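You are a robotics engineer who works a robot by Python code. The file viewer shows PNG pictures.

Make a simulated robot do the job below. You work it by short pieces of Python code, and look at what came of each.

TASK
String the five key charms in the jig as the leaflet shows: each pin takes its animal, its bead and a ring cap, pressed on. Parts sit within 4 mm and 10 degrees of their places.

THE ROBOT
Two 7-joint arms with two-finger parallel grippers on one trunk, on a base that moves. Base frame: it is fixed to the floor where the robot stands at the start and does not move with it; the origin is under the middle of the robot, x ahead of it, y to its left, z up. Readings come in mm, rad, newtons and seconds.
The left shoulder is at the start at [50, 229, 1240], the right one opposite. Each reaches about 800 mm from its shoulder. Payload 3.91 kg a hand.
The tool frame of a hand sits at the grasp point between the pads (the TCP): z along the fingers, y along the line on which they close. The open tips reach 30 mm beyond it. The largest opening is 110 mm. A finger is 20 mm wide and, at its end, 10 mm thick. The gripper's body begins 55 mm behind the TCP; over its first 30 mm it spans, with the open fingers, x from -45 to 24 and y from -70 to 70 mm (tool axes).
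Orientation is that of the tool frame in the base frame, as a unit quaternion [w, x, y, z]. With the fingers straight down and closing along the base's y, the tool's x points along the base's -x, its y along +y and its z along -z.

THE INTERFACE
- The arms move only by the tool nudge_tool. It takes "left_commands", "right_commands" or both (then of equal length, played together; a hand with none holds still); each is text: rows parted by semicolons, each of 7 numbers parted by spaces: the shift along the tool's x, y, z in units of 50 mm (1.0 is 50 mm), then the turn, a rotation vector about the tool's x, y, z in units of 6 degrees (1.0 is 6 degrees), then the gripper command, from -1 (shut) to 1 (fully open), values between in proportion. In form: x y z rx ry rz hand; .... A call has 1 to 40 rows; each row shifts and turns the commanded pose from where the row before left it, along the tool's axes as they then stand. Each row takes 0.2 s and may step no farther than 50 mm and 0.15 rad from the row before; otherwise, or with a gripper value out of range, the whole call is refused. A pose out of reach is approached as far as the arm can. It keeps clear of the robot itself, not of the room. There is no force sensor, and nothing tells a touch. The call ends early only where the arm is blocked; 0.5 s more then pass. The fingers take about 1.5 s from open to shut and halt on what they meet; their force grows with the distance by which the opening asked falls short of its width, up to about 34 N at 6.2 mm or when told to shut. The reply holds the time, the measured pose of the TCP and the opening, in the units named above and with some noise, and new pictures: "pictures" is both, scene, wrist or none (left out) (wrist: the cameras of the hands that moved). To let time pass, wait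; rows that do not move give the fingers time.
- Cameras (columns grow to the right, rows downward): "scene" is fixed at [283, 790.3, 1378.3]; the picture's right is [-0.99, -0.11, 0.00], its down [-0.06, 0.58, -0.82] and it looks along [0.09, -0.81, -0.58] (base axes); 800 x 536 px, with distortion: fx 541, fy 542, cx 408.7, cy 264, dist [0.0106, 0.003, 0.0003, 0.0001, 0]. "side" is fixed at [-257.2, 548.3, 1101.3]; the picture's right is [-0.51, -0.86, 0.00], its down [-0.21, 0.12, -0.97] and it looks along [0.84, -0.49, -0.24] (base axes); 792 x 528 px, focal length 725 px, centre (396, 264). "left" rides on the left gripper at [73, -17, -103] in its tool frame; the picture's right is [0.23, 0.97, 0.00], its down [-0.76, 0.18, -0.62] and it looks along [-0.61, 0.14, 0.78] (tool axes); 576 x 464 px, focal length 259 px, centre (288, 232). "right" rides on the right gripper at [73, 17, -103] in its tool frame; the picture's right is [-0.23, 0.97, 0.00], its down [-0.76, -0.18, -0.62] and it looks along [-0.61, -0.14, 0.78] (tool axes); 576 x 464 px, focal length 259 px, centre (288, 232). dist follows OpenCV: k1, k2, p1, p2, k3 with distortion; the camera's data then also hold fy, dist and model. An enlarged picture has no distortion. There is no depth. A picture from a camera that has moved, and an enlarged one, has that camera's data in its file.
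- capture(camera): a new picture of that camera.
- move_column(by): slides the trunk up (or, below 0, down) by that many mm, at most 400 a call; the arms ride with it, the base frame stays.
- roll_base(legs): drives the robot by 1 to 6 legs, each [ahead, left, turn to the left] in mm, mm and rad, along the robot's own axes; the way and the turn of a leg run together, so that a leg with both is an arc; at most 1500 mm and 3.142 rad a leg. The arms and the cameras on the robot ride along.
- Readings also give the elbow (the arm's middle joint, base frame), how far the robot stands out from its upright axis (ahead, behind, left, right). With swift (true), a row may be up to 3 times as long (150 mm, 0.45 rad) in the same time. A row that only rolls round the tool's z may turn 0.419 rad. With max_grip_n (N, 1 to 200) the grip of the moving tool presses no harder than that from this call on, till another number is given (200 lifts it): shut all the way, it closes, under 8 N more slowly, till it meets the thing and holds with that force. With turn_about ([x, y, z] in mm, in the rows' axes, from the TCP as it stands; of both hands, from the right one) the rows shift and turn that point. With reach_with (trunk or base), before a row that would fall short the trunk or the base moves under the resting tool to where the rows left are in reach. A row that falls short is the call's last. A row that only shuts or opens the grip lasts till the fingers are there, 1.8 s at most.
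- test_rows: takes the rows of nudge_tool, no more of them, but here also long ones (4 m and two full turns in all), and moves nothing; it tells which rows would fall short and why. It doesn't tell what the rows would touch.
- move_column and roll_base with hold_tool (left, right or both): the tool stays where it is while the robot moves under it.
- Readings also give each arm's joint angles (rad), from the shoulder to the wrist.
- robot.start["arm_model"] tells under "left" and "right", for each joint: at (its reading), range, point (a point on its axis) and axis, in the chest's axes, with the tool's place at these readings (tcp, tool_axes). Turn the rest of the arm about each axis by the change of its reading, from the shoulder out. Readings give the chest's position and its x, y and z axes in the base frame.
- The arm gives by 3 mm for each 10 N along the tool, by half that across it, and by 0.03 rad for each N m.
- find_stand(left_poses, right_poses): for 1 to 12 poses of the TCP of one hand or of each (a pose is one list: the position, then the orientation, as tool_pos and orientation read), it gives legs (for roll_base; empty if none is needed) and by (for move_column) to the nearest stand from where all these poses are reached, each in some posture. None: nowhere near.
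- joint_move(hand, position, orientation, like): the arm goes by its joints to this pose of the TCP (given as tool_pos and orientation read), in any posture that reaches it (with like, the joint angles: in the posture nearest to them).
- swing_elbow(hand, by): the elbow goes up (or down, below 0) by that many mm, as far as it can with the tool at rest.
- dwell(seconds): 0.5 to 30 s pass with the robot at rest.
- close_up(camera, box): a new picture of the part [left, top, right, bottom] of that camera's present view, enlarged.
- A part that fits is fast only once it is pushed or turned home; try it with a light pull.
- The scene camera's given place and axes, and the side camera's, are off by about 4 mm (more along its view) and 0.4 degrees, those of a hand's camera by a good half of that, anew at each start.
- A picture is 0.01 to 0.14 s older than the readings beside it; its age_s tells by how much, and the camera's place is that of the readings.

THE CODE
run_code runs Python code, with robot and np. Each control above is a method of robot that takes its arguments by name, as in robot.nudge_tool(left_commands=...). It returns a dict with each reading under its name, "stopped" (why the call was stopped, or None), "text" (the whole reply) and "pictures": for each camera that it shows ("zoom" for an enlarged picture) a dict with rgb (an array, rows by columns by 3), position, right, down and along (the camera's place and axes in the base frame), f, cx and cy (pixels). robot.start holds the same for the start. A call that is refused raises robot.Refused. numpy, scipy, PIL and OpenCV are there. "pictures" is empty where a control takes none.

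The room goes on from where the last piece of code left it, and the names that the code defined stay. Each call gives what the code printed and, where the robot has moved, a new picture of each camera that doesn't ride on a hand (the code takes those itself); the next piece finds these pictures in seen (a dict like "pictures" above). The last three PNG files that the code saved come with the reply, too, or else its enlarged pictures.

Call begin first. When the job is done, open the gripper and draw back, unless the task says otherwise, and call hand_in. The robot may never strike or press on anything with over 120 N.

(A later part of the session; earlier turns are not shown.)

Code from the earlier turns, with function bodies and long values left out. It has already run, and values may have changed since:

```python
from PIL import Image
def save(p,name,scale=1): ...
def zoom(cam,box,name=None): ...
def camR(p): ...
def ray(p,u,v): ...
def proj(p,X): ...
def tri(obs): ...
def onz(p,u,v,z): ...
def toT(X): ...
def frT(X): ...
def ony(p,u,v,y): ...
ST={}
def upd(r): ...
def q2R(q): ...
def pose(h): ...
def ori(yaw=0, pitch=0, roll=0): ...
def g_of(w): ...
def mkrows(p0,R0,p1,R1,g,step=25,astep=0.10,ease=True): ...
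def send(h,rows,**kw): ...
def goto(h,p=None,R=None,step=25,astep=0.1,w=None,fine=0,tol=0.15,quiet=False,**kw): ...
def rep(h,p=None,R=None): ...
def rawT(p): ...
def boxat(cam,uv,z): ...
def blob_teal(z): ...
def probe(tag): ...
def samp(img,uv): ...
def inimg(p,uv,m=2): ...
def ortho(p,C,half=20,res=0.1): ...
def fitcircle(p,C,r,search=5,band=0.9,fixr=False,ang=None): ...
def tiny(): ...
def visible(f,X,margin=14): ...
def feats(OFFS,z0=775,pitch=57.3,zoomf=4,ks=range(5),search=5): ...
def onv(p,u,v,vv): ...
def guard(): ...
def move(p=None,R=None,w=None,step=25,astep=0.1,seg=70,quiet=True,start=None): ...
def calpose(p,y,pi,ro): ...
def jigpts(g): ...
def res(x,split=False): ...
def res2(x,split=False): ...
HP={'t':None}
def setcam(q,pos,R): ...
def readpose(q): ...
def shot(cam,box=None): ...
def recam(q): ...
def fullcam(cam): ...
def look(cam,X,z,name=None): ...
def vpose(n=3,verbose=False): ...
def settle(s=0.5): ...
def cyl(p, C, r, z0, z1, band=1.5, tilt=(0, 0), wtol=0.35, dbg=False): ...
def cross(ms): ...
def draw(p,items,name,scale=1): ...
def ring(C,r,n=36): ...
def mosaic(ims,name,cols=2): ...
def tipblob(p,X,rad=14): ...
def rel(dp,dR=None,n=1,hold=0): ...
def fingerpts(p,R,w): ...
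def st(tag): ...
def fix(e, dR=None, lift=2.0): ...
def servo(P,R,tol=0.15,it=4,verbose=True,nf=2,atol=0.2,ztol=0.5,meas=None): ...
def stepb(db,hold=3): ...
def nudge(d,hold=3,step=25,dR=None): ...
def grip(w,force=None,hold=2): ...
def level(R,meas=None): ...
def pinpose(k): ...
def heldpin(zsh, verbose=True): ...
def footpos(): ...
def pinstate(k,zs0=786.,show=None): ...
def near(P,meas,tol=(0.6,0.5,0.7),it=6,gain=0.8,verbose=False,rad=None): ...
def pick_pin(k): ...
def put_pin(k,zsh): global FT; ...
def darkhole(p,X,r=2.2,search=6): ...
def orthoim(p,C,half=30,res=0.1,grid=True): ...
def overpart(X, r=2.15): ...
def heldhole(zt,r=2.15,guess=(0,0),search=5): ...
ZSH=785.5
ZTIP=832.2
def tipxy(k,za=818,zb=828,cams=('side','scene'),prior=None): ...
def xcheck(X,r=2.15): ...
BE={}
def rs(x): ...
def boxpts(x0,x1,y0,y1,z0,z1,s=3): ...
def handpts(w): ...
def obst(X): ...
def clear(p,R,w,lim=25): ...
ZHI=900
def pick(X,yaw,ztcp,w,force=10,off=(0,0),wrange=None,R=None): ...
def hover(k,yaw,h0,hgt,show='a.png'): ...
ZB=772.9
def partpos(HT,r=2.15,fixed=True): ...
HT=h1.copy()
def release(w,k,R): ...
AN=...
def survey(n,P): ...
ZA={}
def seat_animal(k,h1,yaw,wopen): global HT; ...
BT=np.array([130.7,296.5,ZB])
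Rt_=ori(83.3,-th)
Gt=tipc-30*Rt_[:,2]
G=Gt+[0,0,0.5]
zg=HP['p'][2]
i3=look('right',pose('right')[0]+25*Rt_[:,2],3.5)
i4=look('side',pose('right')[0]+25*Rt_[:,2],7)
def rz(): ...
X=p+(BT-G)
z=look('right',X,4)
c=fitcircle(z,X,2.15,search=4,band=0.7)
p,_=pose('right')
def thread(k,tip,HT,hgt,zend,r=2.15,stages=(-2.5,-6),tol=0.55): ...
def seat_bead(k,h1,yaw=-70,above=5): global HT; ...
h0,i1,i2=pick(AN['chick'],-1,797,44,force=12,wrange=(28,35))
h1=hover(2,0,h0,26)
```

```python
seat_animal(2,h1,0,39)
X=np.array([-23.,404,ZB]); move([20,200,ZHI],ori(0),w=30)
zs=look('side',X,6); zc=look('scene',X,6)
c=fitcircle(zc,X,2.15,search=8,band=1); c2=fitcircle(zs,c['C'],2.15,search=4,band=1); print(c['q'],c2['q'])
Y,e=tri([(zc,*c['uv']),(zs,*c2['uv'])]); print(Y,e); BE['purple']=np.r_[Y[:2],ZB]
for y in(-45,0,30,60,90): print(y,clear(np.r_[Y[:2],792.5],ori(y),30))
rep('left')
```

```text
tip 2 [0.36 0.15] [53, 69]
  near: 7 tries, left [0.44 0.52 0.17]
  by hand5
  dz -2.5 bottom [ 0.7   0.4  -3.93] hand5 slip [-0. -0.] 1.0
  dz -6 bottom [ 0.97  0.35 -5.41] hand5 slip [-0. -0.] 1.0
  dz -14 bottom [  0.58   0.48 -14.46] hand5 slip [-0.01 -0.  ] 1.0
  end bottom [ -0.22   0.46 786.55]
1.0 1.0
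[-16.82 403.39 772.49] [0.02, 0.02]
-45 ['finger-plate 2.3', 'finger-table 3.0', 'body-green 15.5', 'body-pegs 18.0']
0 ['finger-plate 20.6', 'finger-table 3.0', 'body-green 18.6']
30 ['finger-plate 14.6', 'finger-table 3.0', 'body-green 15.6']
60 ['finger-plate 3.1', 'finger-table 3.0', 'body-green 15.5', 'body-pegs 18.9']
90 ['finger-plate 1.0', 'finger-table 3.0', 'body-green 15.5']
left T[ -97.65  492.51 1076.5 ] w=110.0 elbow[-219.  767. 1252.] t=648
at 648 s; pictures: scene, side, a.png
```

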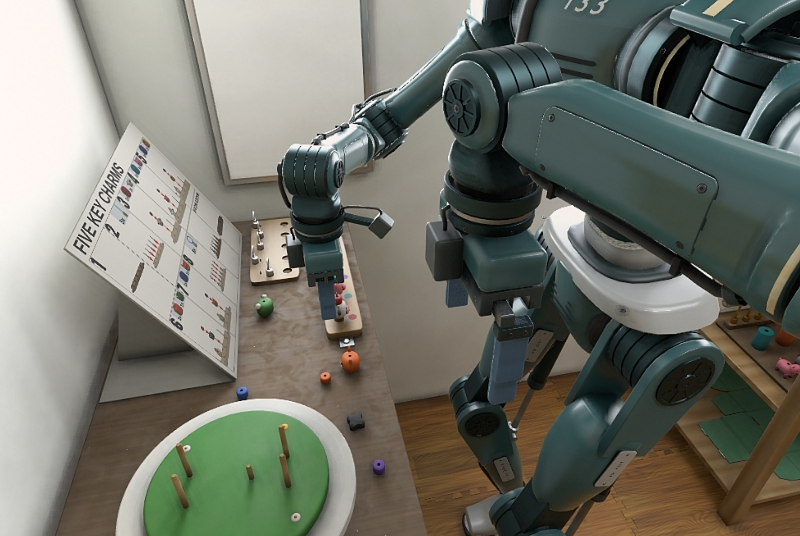

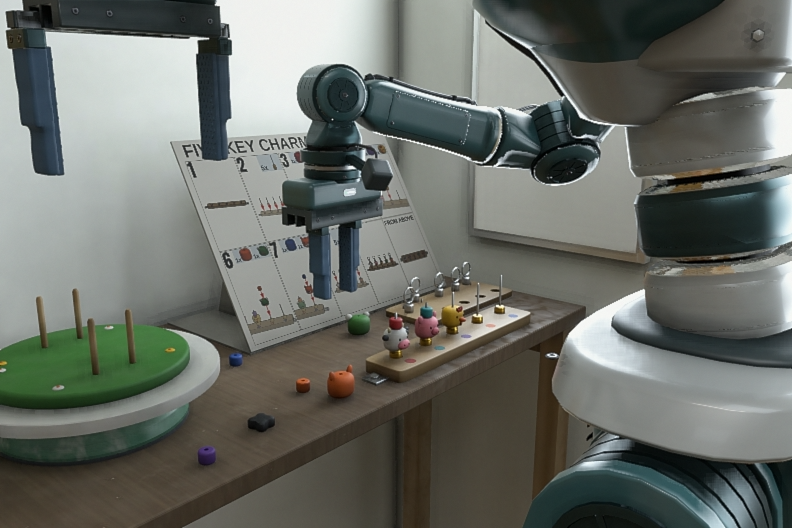

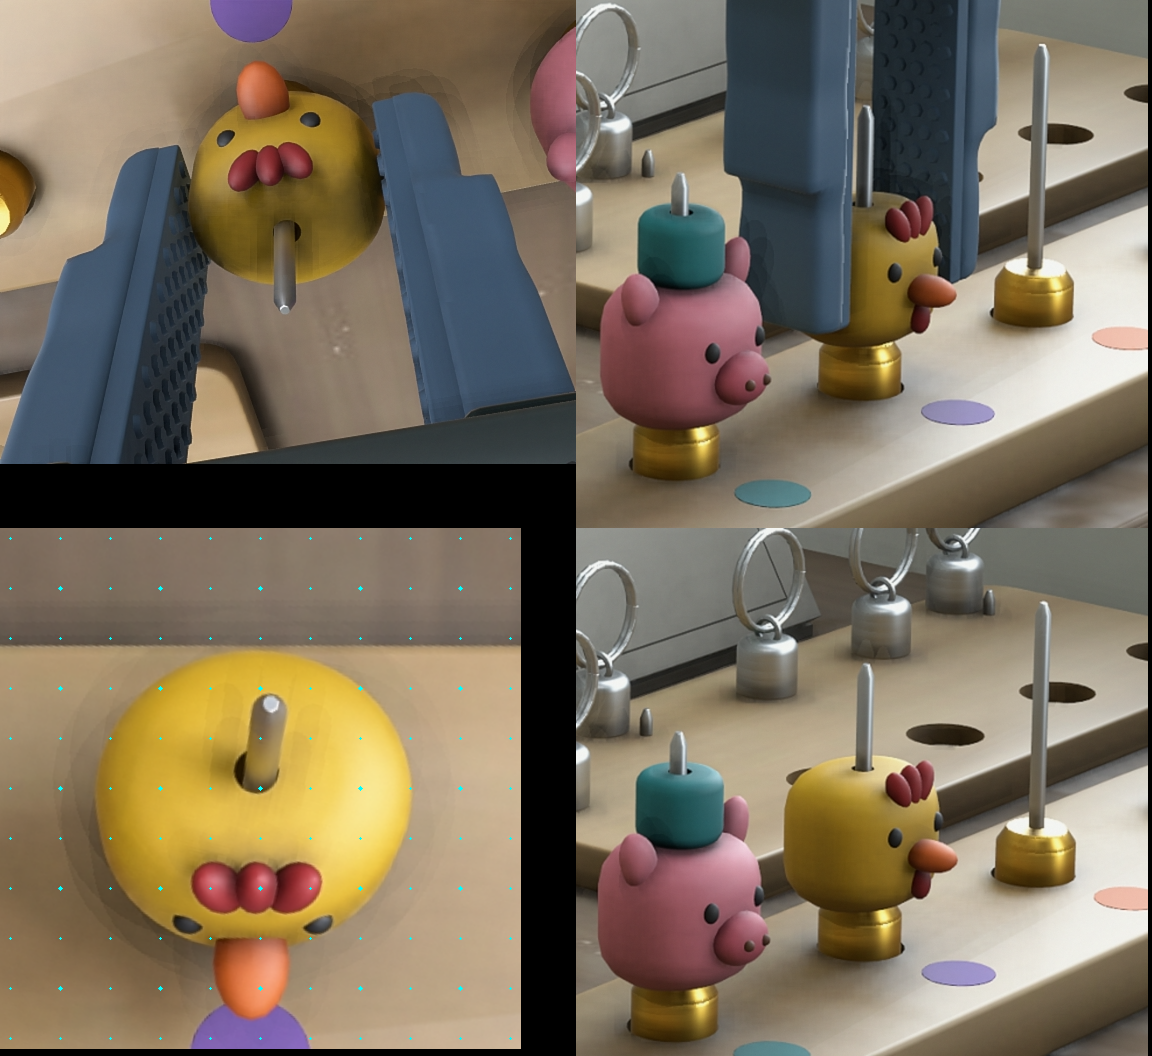

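```python
r=goto('left',[-98,630,1085],ori(0)); print(r['stopped'],ST['stands out'])
move([-17,300,ZHI],ori(5))
h0,i1,i2=pick(BE['purple'],5,792.5,30,wrange=(14,17)); rep('right')
move([0,180,ZHI],ori(0))
h1=hover(2,-70,h0,13.4); rep('right')
```

```text
left T[ -96.37  629.81 1085.1 ] w=110.0 elbow[-352.  785. 1237.] err[ 1.63 -0.19  0.1 ] [0.  0.  0.1] deg t=650
None [436.0, 295.0, 600.0, 378.0]
  clear ['finger-plate 22.3', 'finger-table 3.0', 'body-green 19.6']
  near: 2 tries, left [ 0.   -0.74 -0.54]
  near: 0 tries, left [-0.71  0.36  0.77]
  grip 15.3 hole in tool [ 0.68  0.31 18.78] 2.15 1.0
right T[-16.62 402.99 902.1 ] w=15.3 elbow[ -91.  117. 1054.] t=664
vpose: no features
vpose: no features
  held [ 0.68  0.31 18.78] 2.12 1.0 check [('side', -0.13, 0.5), ('scene', 0.44, 0.29)]
right T[ -0.2   -0.77 872.9 ] w=15.3 elbow[-222. -204. 1046.] t=672
at 672 s; pictures: scene, side, a.png
```

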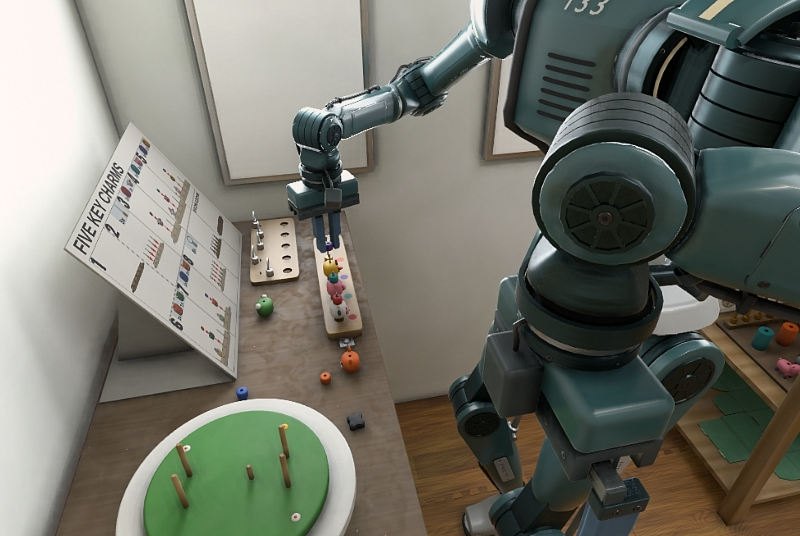

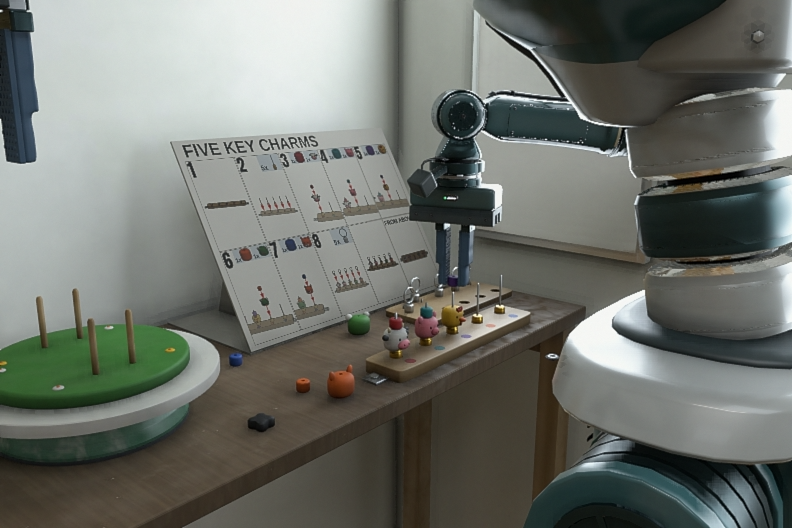

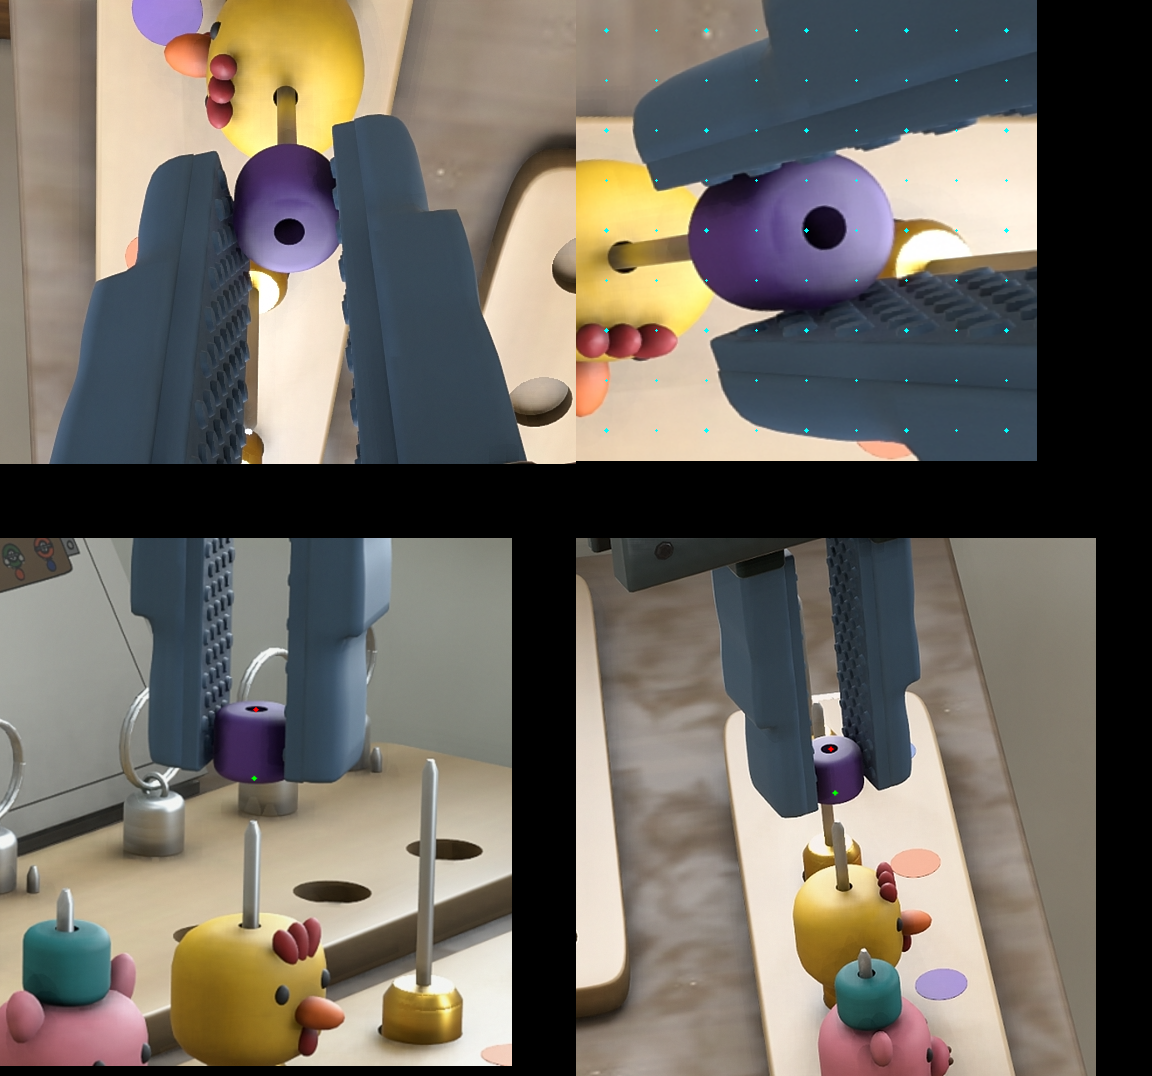

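```python
seat_bead(2,h1)
move([80,40,ZHI],ori(66.3),w=44)
h0,i1,i2=pick(AN['frog'],66.3,797,44,force=12,wrange=(25,33)); mosaic([i1,i2],'c.png')
move([60,30,ZHI],ori(-10))
h1=hover(3,-90,h0,26); rep('right'); print(ST['right_joint angles'])
```

```text
tip 2 [0.34 0.22] [52, 69]
  near: 6 tries, left [-0.44 -0.38  0.47]
  by fixed
  dz -2.5 bottom [-0.31  0.64 -1.79] fixed slip [0. 0.] 1.0
  dz -6 bottom [-0.31  0.43 -5.39] fixed slip [0. 0.] 1.0
  end bottom [ -0.05   0.78 817.17]
  clear ['finger-leaflet 16.9', 'finger-table 7.5', 'body-leaflet 15.3']
  near: 0 tries, left [ 0.27  0.91 -0.22]
  near: 2 tries, left [ 0.59  0.14 -0.34]
  grip 27.0 hole in tool [-0.28  0.11 12.29] 2.16 1.0
  elbow [-242. -232. 1072.] -> [-258. -199. 1024.]
vpose n 1 p [  0.09 -57.03 879.71] d [ 0.  0. -0.] rms 0.0
  held [ 0.11 -0.18 12.29] 2.12 1.0 check [('side', -0.28, -2.59), ('scene', 0.17, -1.09)]
right T[ -0.35 -57.5  880.1 ] w=27.0 elbow[-259. -202. 1028.] t=716
[0.201, 0.815, -0.394, 1.967, 0.845, -1.751, 2.135]
at 716 s; pictures: scene, side, b.png, c.png, a.png
```

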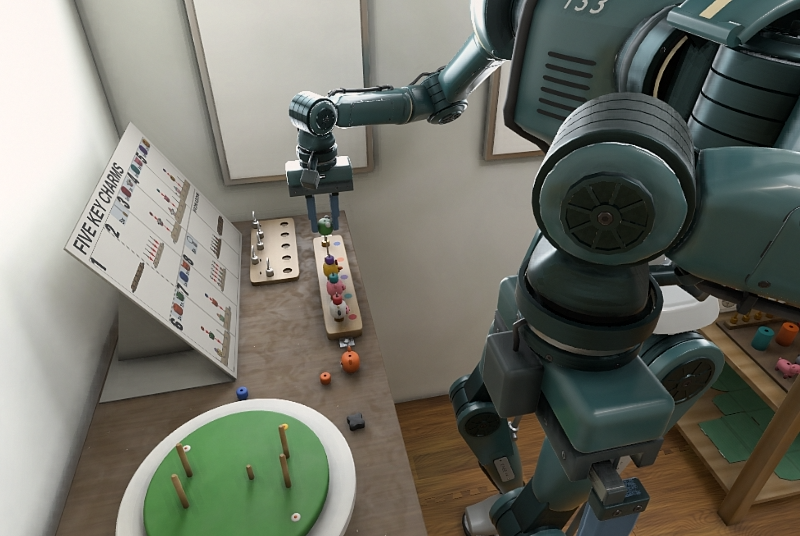

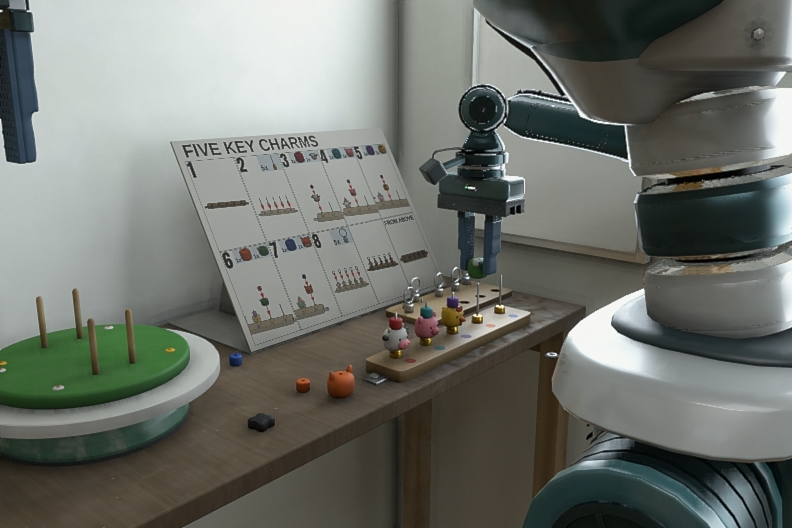

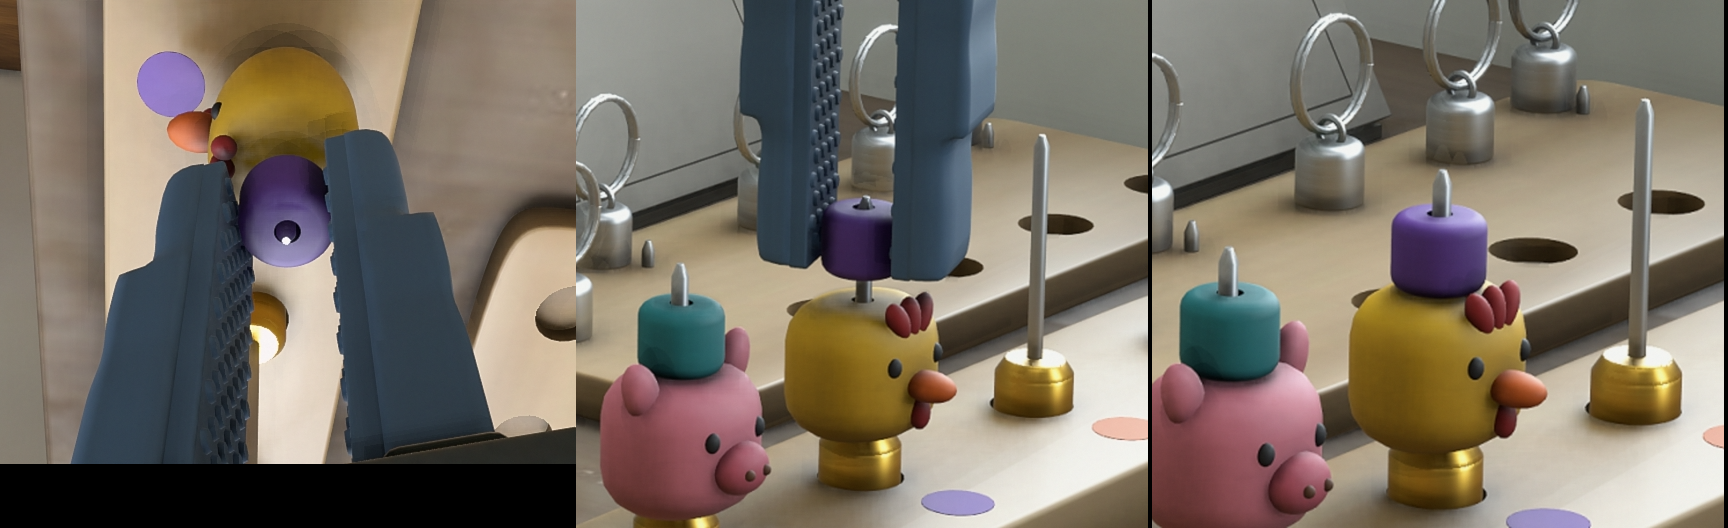

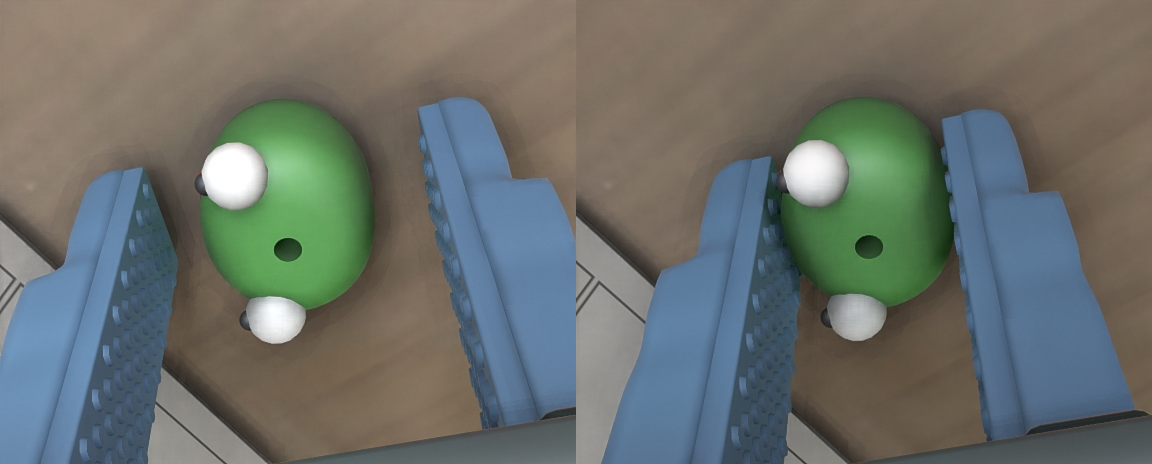

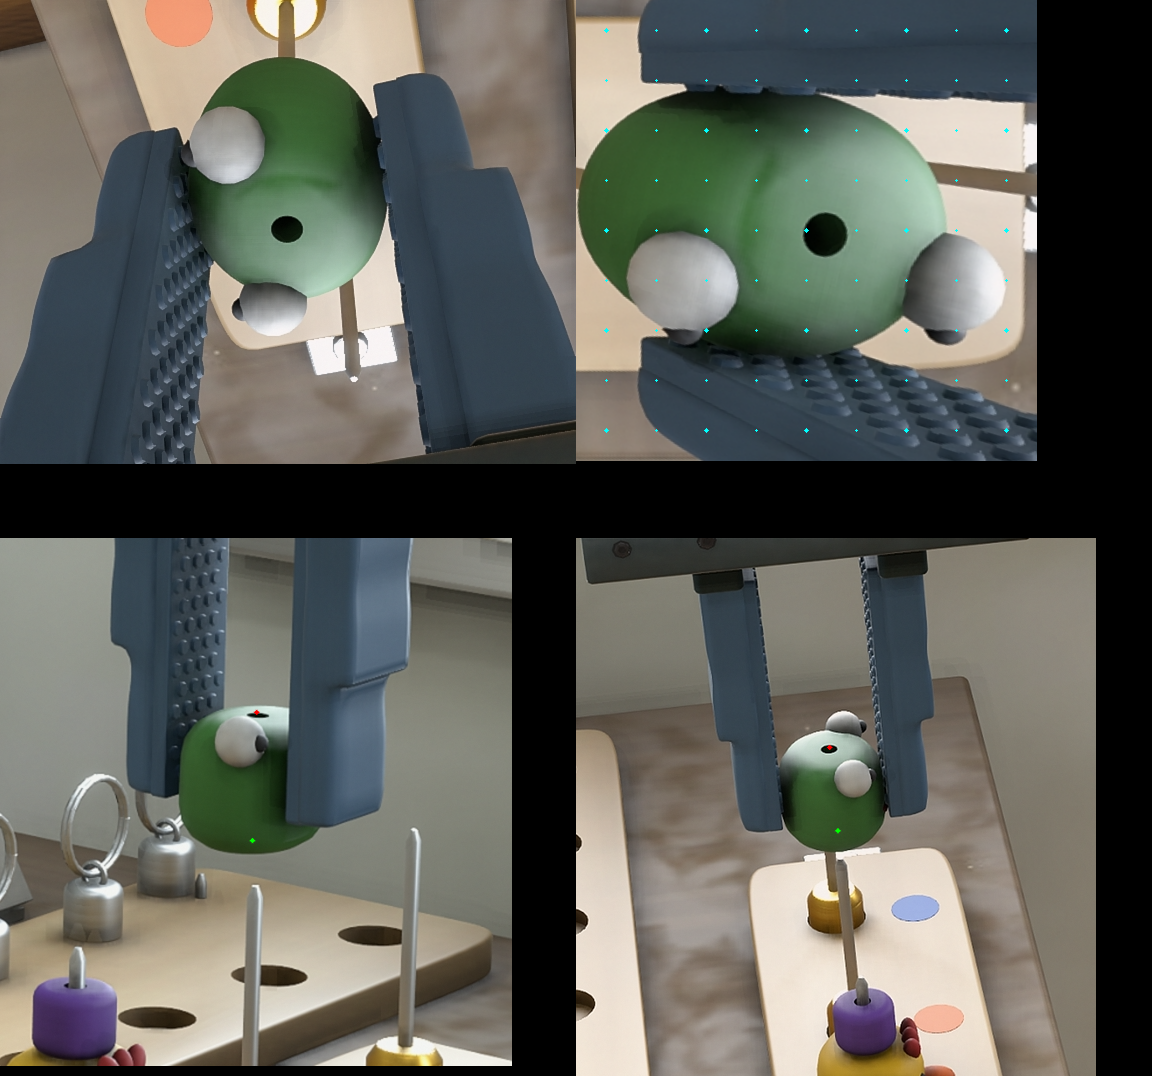

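```python
assert seat_animal(3,h1,-90,40)
import shutil; shutil.copy('a.png','c.png')
AN['fox']=np.array([-11.,221,785.5])
ZA['fox']=survey('fox',[45,205,905]); Image.fromarray(orthoim(ZA['fox'],AN['fox']-[0,0,8],25)).save('b.png')
h0,i1,i2=pick(BE['orange'],0,792.5,30,wrange=(14,17))
move([20,100,ZHI],ori(0))
h1=hover(3,-70,h0,13.4); rep('right')
```

```text
tip 3 [-0.04 -0.26] [42, 71]
  near: 0 tries, left [ 0.26  0.36 -0.87]
  by fixed
  dz -2.5 bottom [-0.37 -0.98 -2.42] fixed slip [0. 0.] 1.0
  dz -6 bottom [-0.11  0.3  -5.94] fixed slip [0. 0.] 1.0
  dz -14 bottom [  1.02  -0.39 -13.92] fixed slip [0.01 0.  ] 1.0
  end bottom [ -1.13   0.32 785.87]
  elbow [-231. -232. 1079.] -> [-244. -203. 1035.]
fox [ -5.49 217.07 785.48] [0.04, 0.02, 0.04] 2.15 1.0
  clear ['finger-table 3.0']
  near: 1 tries, left [0.17 0.45 0.46]
  near: 0 tries, left [-0.15 -0.75  0.37]
  grip 15.2 hole in tool [ 0.03  0.11 19.23] 2.15 1.0
  elbow [-216. -214. 1058.] -> [-233. -180. 1015.]
  elbow [-253. -214. 1045.] -> [-261. -169.  997.]
vpose n 2 p [ -0.66 -59.3  874.91] d [0.   0.   0.01] rms 0.001
  held [ 0.    0.13 19.23] 2.12 1.0 check [('side', -0.25, -1.85), ('scene', 0.26, -0.65)]
right T[ -1.72 -59.04 875.  ] w=15.2 elbow[-270. -181. 1006.] t=761
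at 761 s; pictures: scene, side, c.png, b.png, a.png
```

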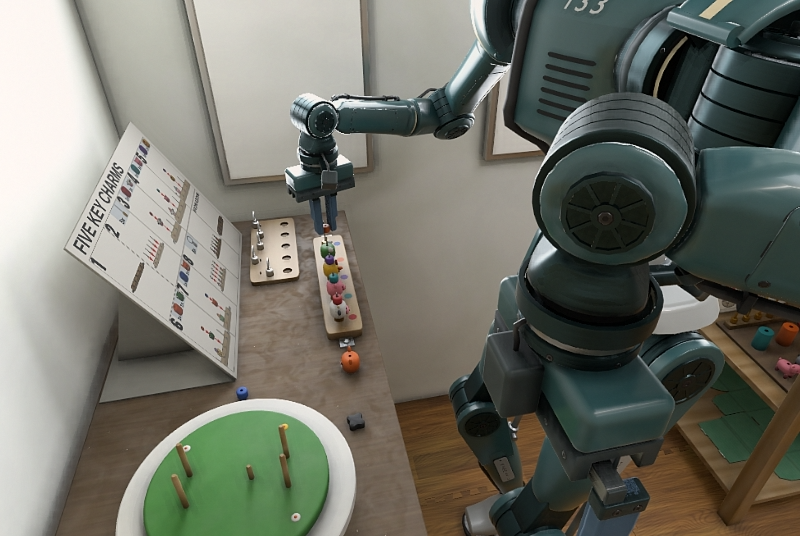

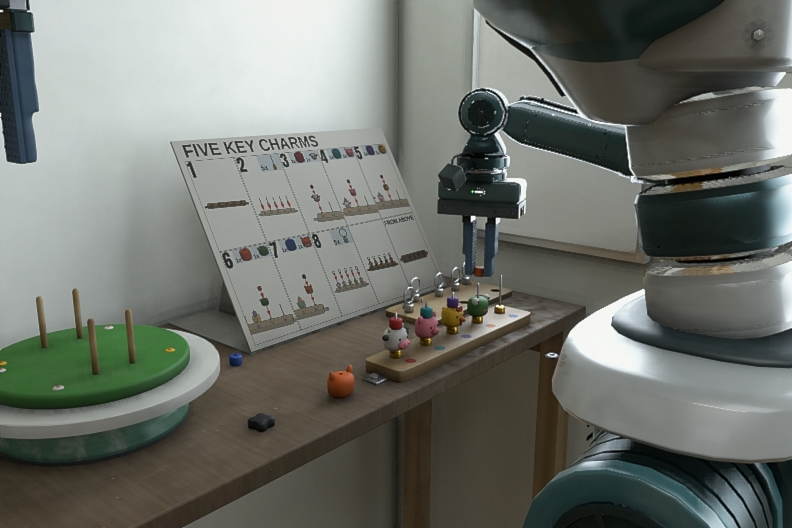

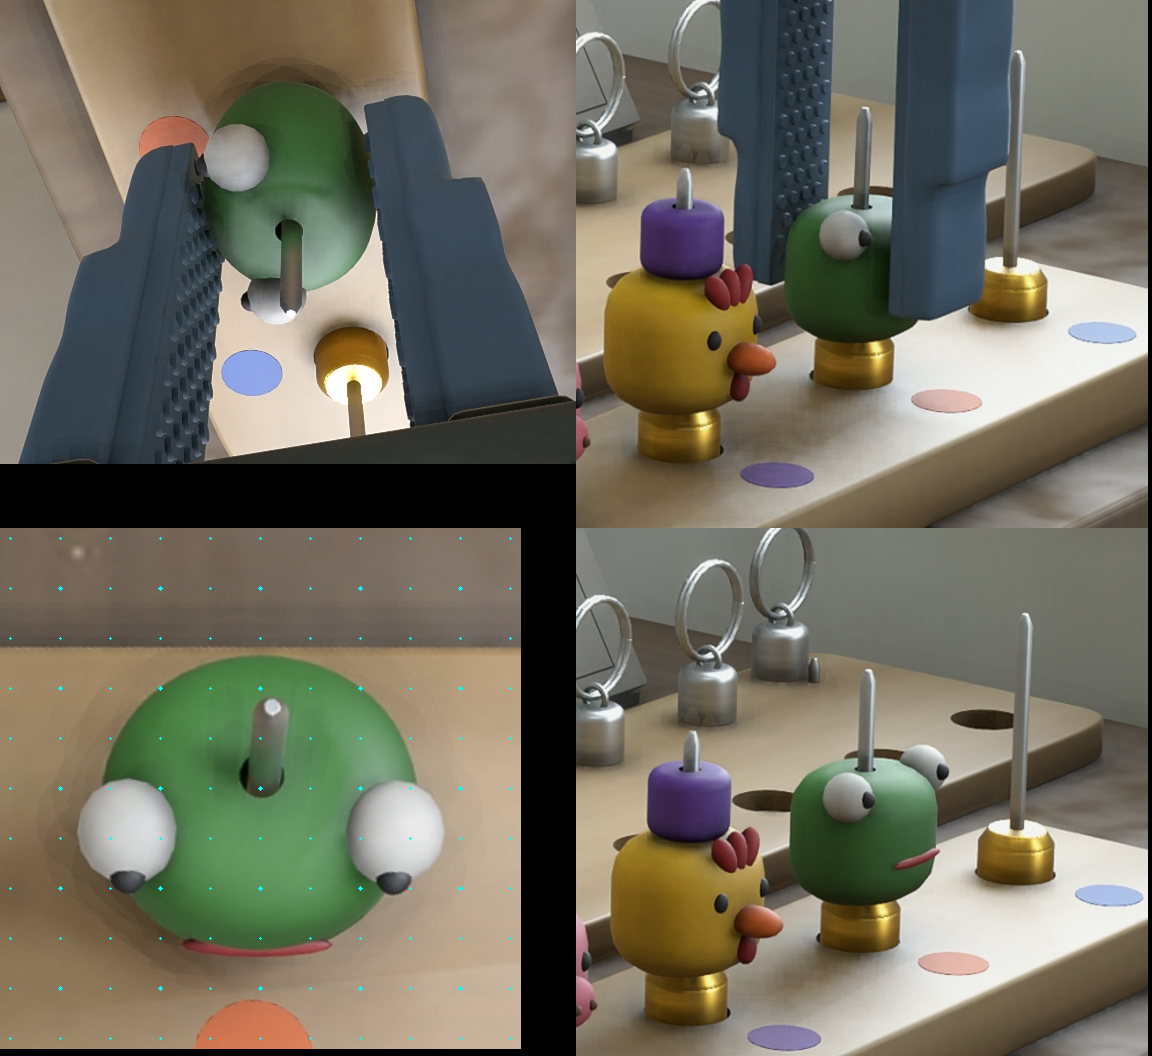

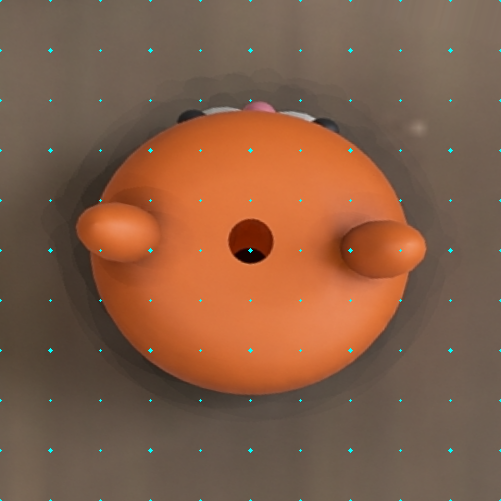

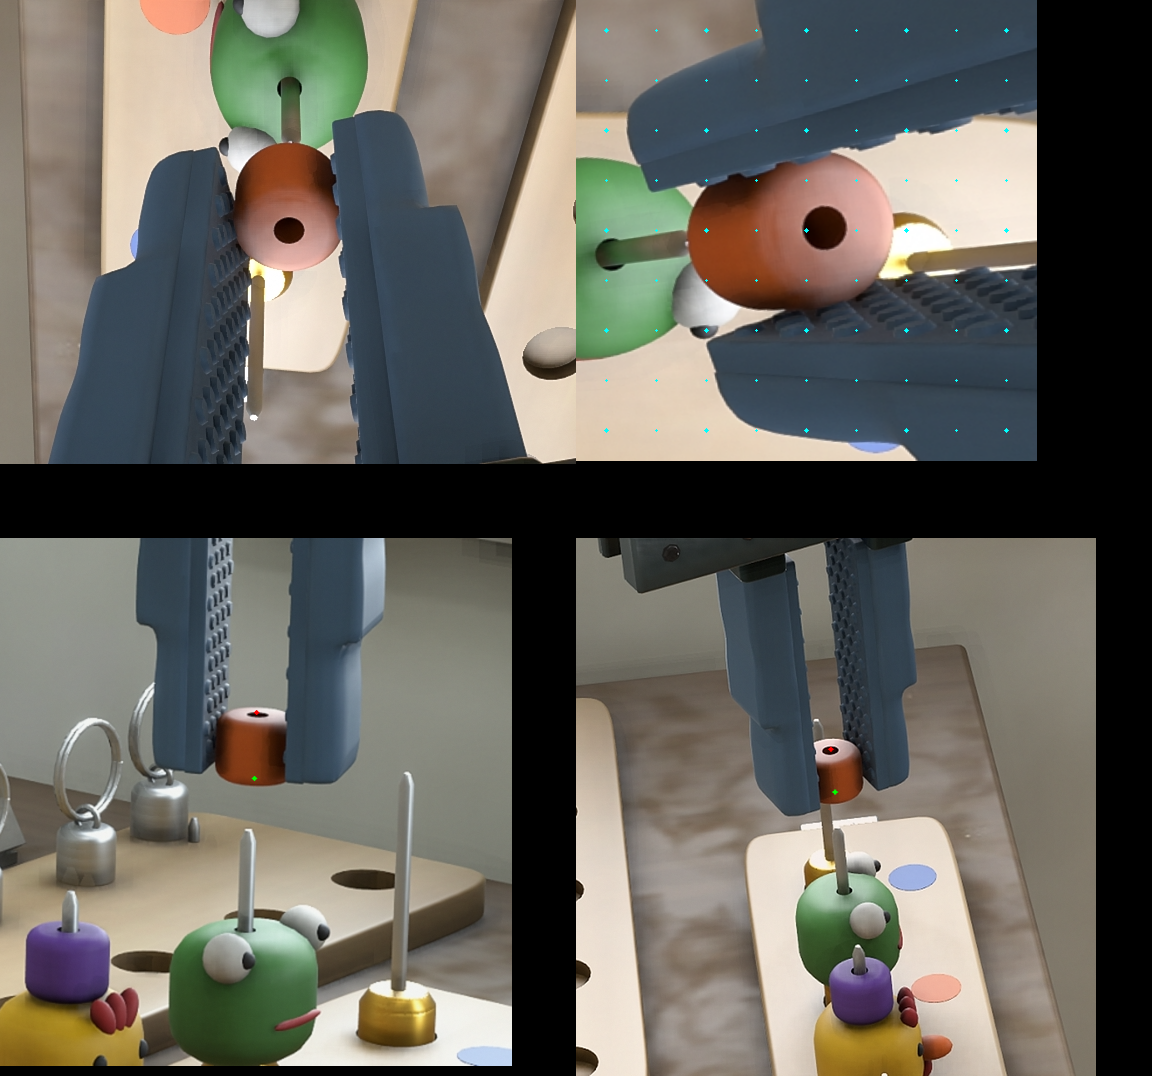

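```python
seat_bead(3,h1)
move([10,100,ZHI],ori(0),w=44); move([-4,217,ZHI],ori(86.9))
h0,i1,i2=pick(AN['fox'],86.9,797,44,force=12,off=(1,0),wrange=(25,34)); mosaic([i1,i2],'c.png')
move([20,100,ZHI],ori(0)); move([20,0,ZHI],ori(-90))
h1=hover(4,-90,h0,26); rep('right')
```

```text
tip 3 [-0.06 -0.27] [44, 57]
  near: 0 tries, left [-0.29 -0.4  -0.96]
  by fixed
  dz -2.5 bottom [ 0.14 -0.54 -2.8 ] fixed slip [0. 0.] 1.0
  dz -6 bottom [-0.59  0.64 -6.04] fixed slip [0. 0.] 1.0
  end bottom [ -1.07  -0.34 816.97]
  clear ['finger-table 7.5']
  near: 1 tries, left [ 0.33 -0.19  0.16]
  near: 2 tries, left [ 0.26 -0.21 -0.21]
  grip 28.3 hole in tool [ 0.32  0.96 11.75] 2.17 1.0
  elbow [-245. -223. 1056.] -> [-259. -181. 1011.]
  elbow [-276. -225. 1047.] -> [-278. -177.  999.]
vpose n 1 p [  -0.83 -115.61  880.2 ] d [-0.  0. -0.] rms 0.0
  held [ 0.33  0.96 11.75] 2.15 1.0 check [('side', 0.12, 2.56), ('scene', 0.11, 0.63)]
right T[  -1.27 -115.87  880.8 ] w=28.3 elbow[-285. -182. 1005.] t=805
at 805 s; pictures: scene, side, b.png, c.png, a.png
```

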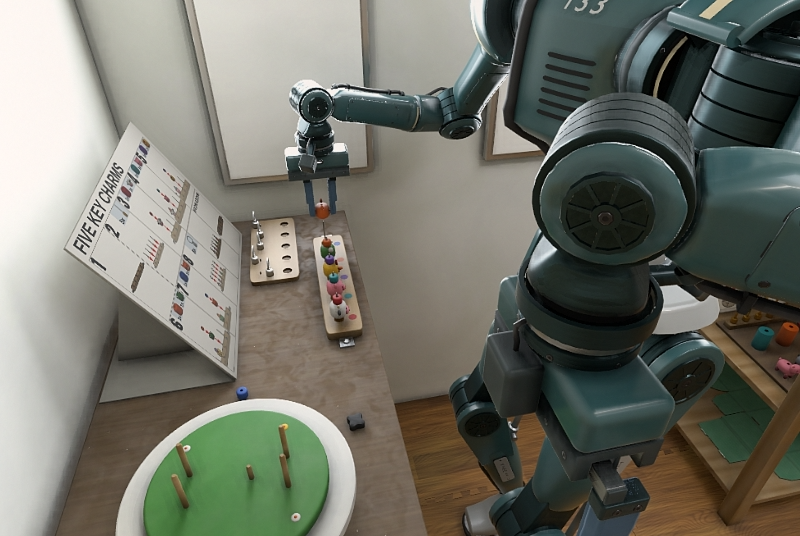

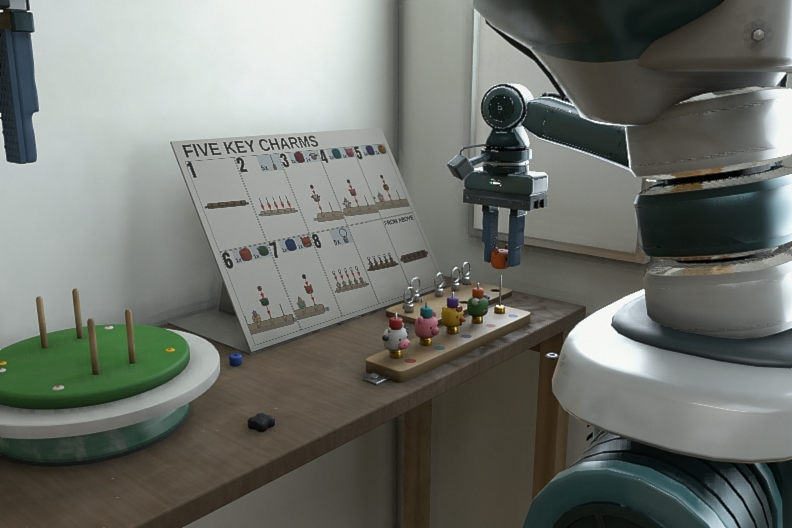

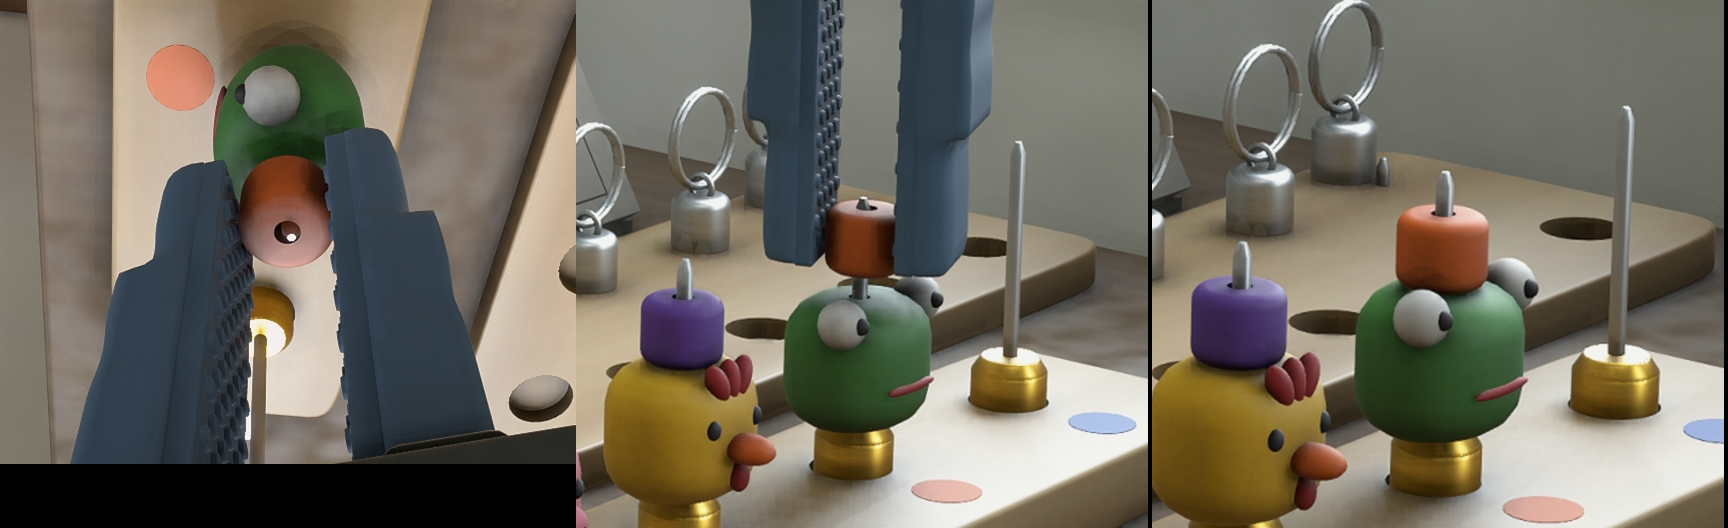

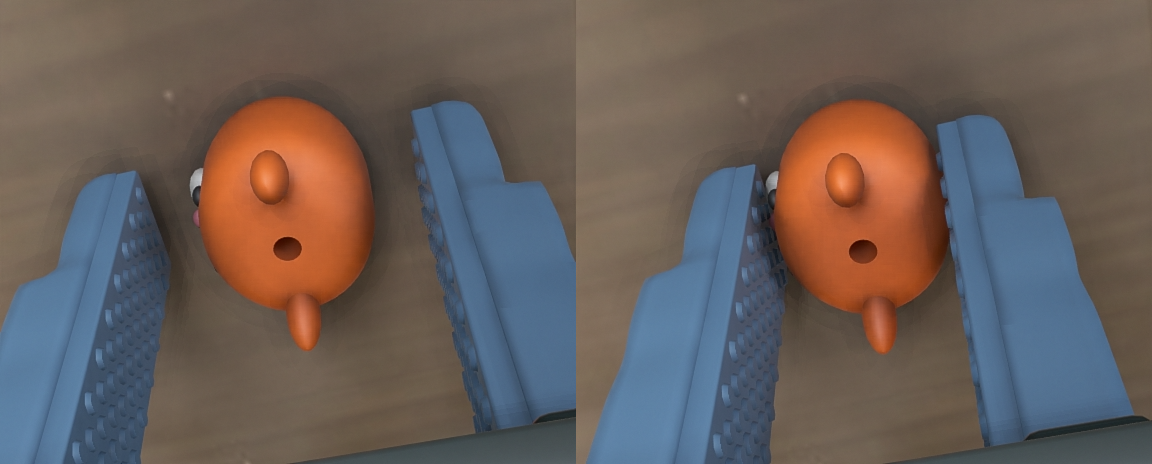

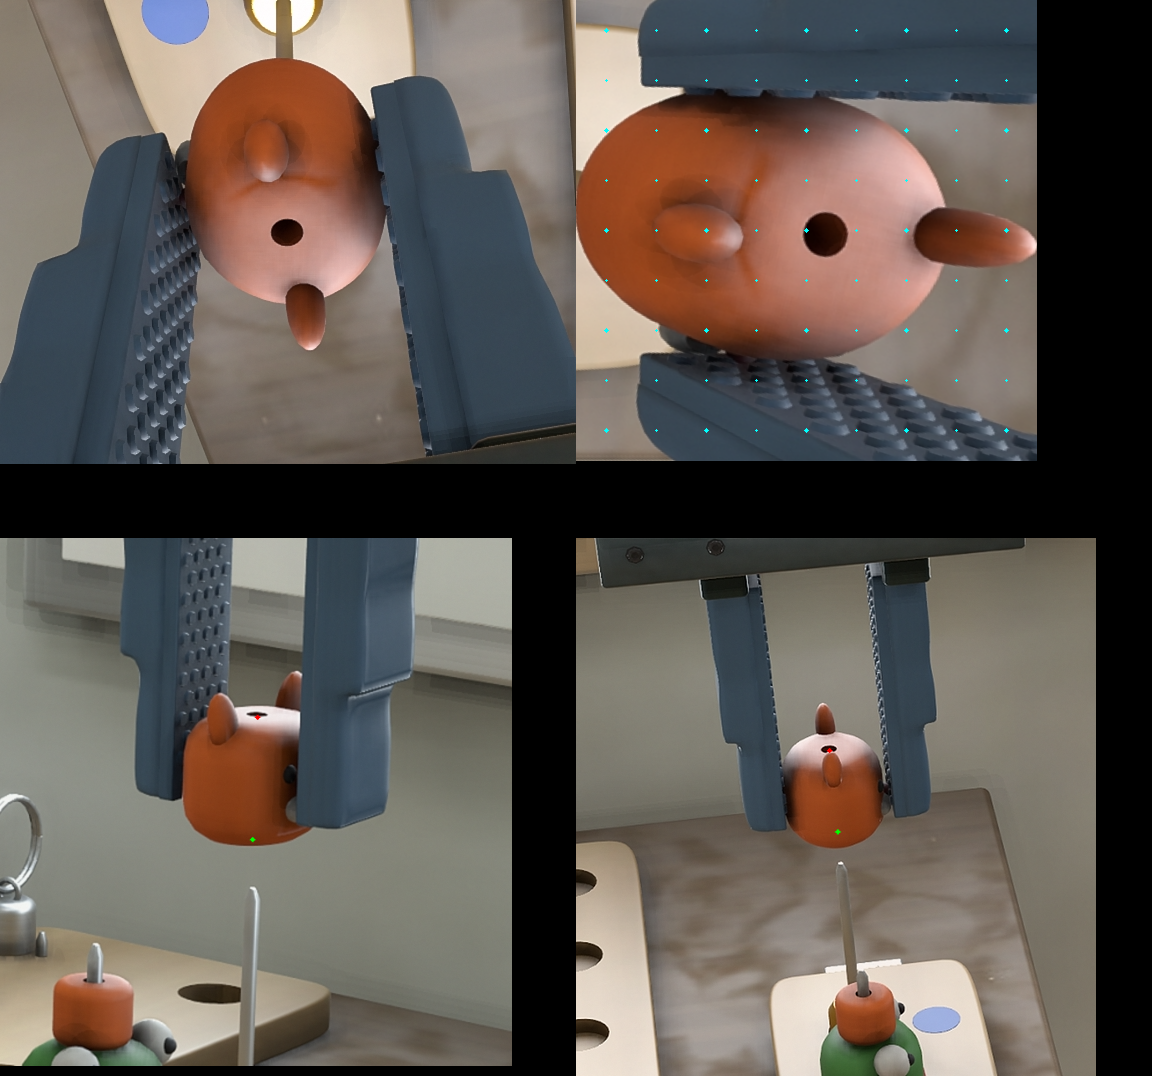

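```python
assert seat_animal(4,h1,-90,42)
shutil.copy('a.png','c.png')
move([60,60,ZHI],ori(0),w=30)
h0,i1,i2=pick(BE['blue'],0,792.5,28,wrange=(14,17))
move([40,100,ZHI],ori(0)); move([20,0,ZHI],ori(-70))
h1=hover(4,-70,h0,13.4); rep('right')
```

```text
tip 4 [ 0.05 -0.03] [20, 11]
  near: 0 tries, left [ 0.01  0.07 -0.08]
  by fixed
  dz -2.5 bottom [-0.62 -1.14 -2.22] fixed slip [0. 0.] 1.0
  dz -6 bottom [ 0.4  -0.21 -5.56] fixed slip [0. 0.] 1.0
  dz -14 bottom [  0.37  -0.41 -13.72] fixed slip [0. 0.] 1.0
vpose: no features
vpose: no features
  end bottom [  0.54   0.05 784.43]
  elbow [-281. -216. 1036.] -> [-280. -167.  991.]
  elbow [-258. -240. 1077.] -> [-264. -203. 1028.]
  clear ['finger-leaflet 13.6', 'finger-table 3.0', 'body-green 20.0', 'body-leaflet 16.0']
  near: 0 tries, left [-0.53  0.46  0.93]
  near: 2 tries, left [-0.14  0.18  0.72]
  grip 14.9 hole in tool [ 0.06  0.26 19.2 ] 2.15 1.0
  elbow [-246. -223. 1058.] -> [-256. -185. 1008.]
  elbow [-281. -227. 1046.] -> [-280. -177.  999.]
vpose n 2 p [   0.22 -117.53  874.25] d [-0.    0.    0.01] rms 0.0
  held [ 0.02  0.26 19.2 ] 2.12 1.0 check [('scene', 0.32, -0.84)]
right T[   0.53 -117.11  874.1 ] w=14.9 elbow[-286. -186. 1004.] t=855
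at 855 s; pictures: scene, side, c.png, a.png
```

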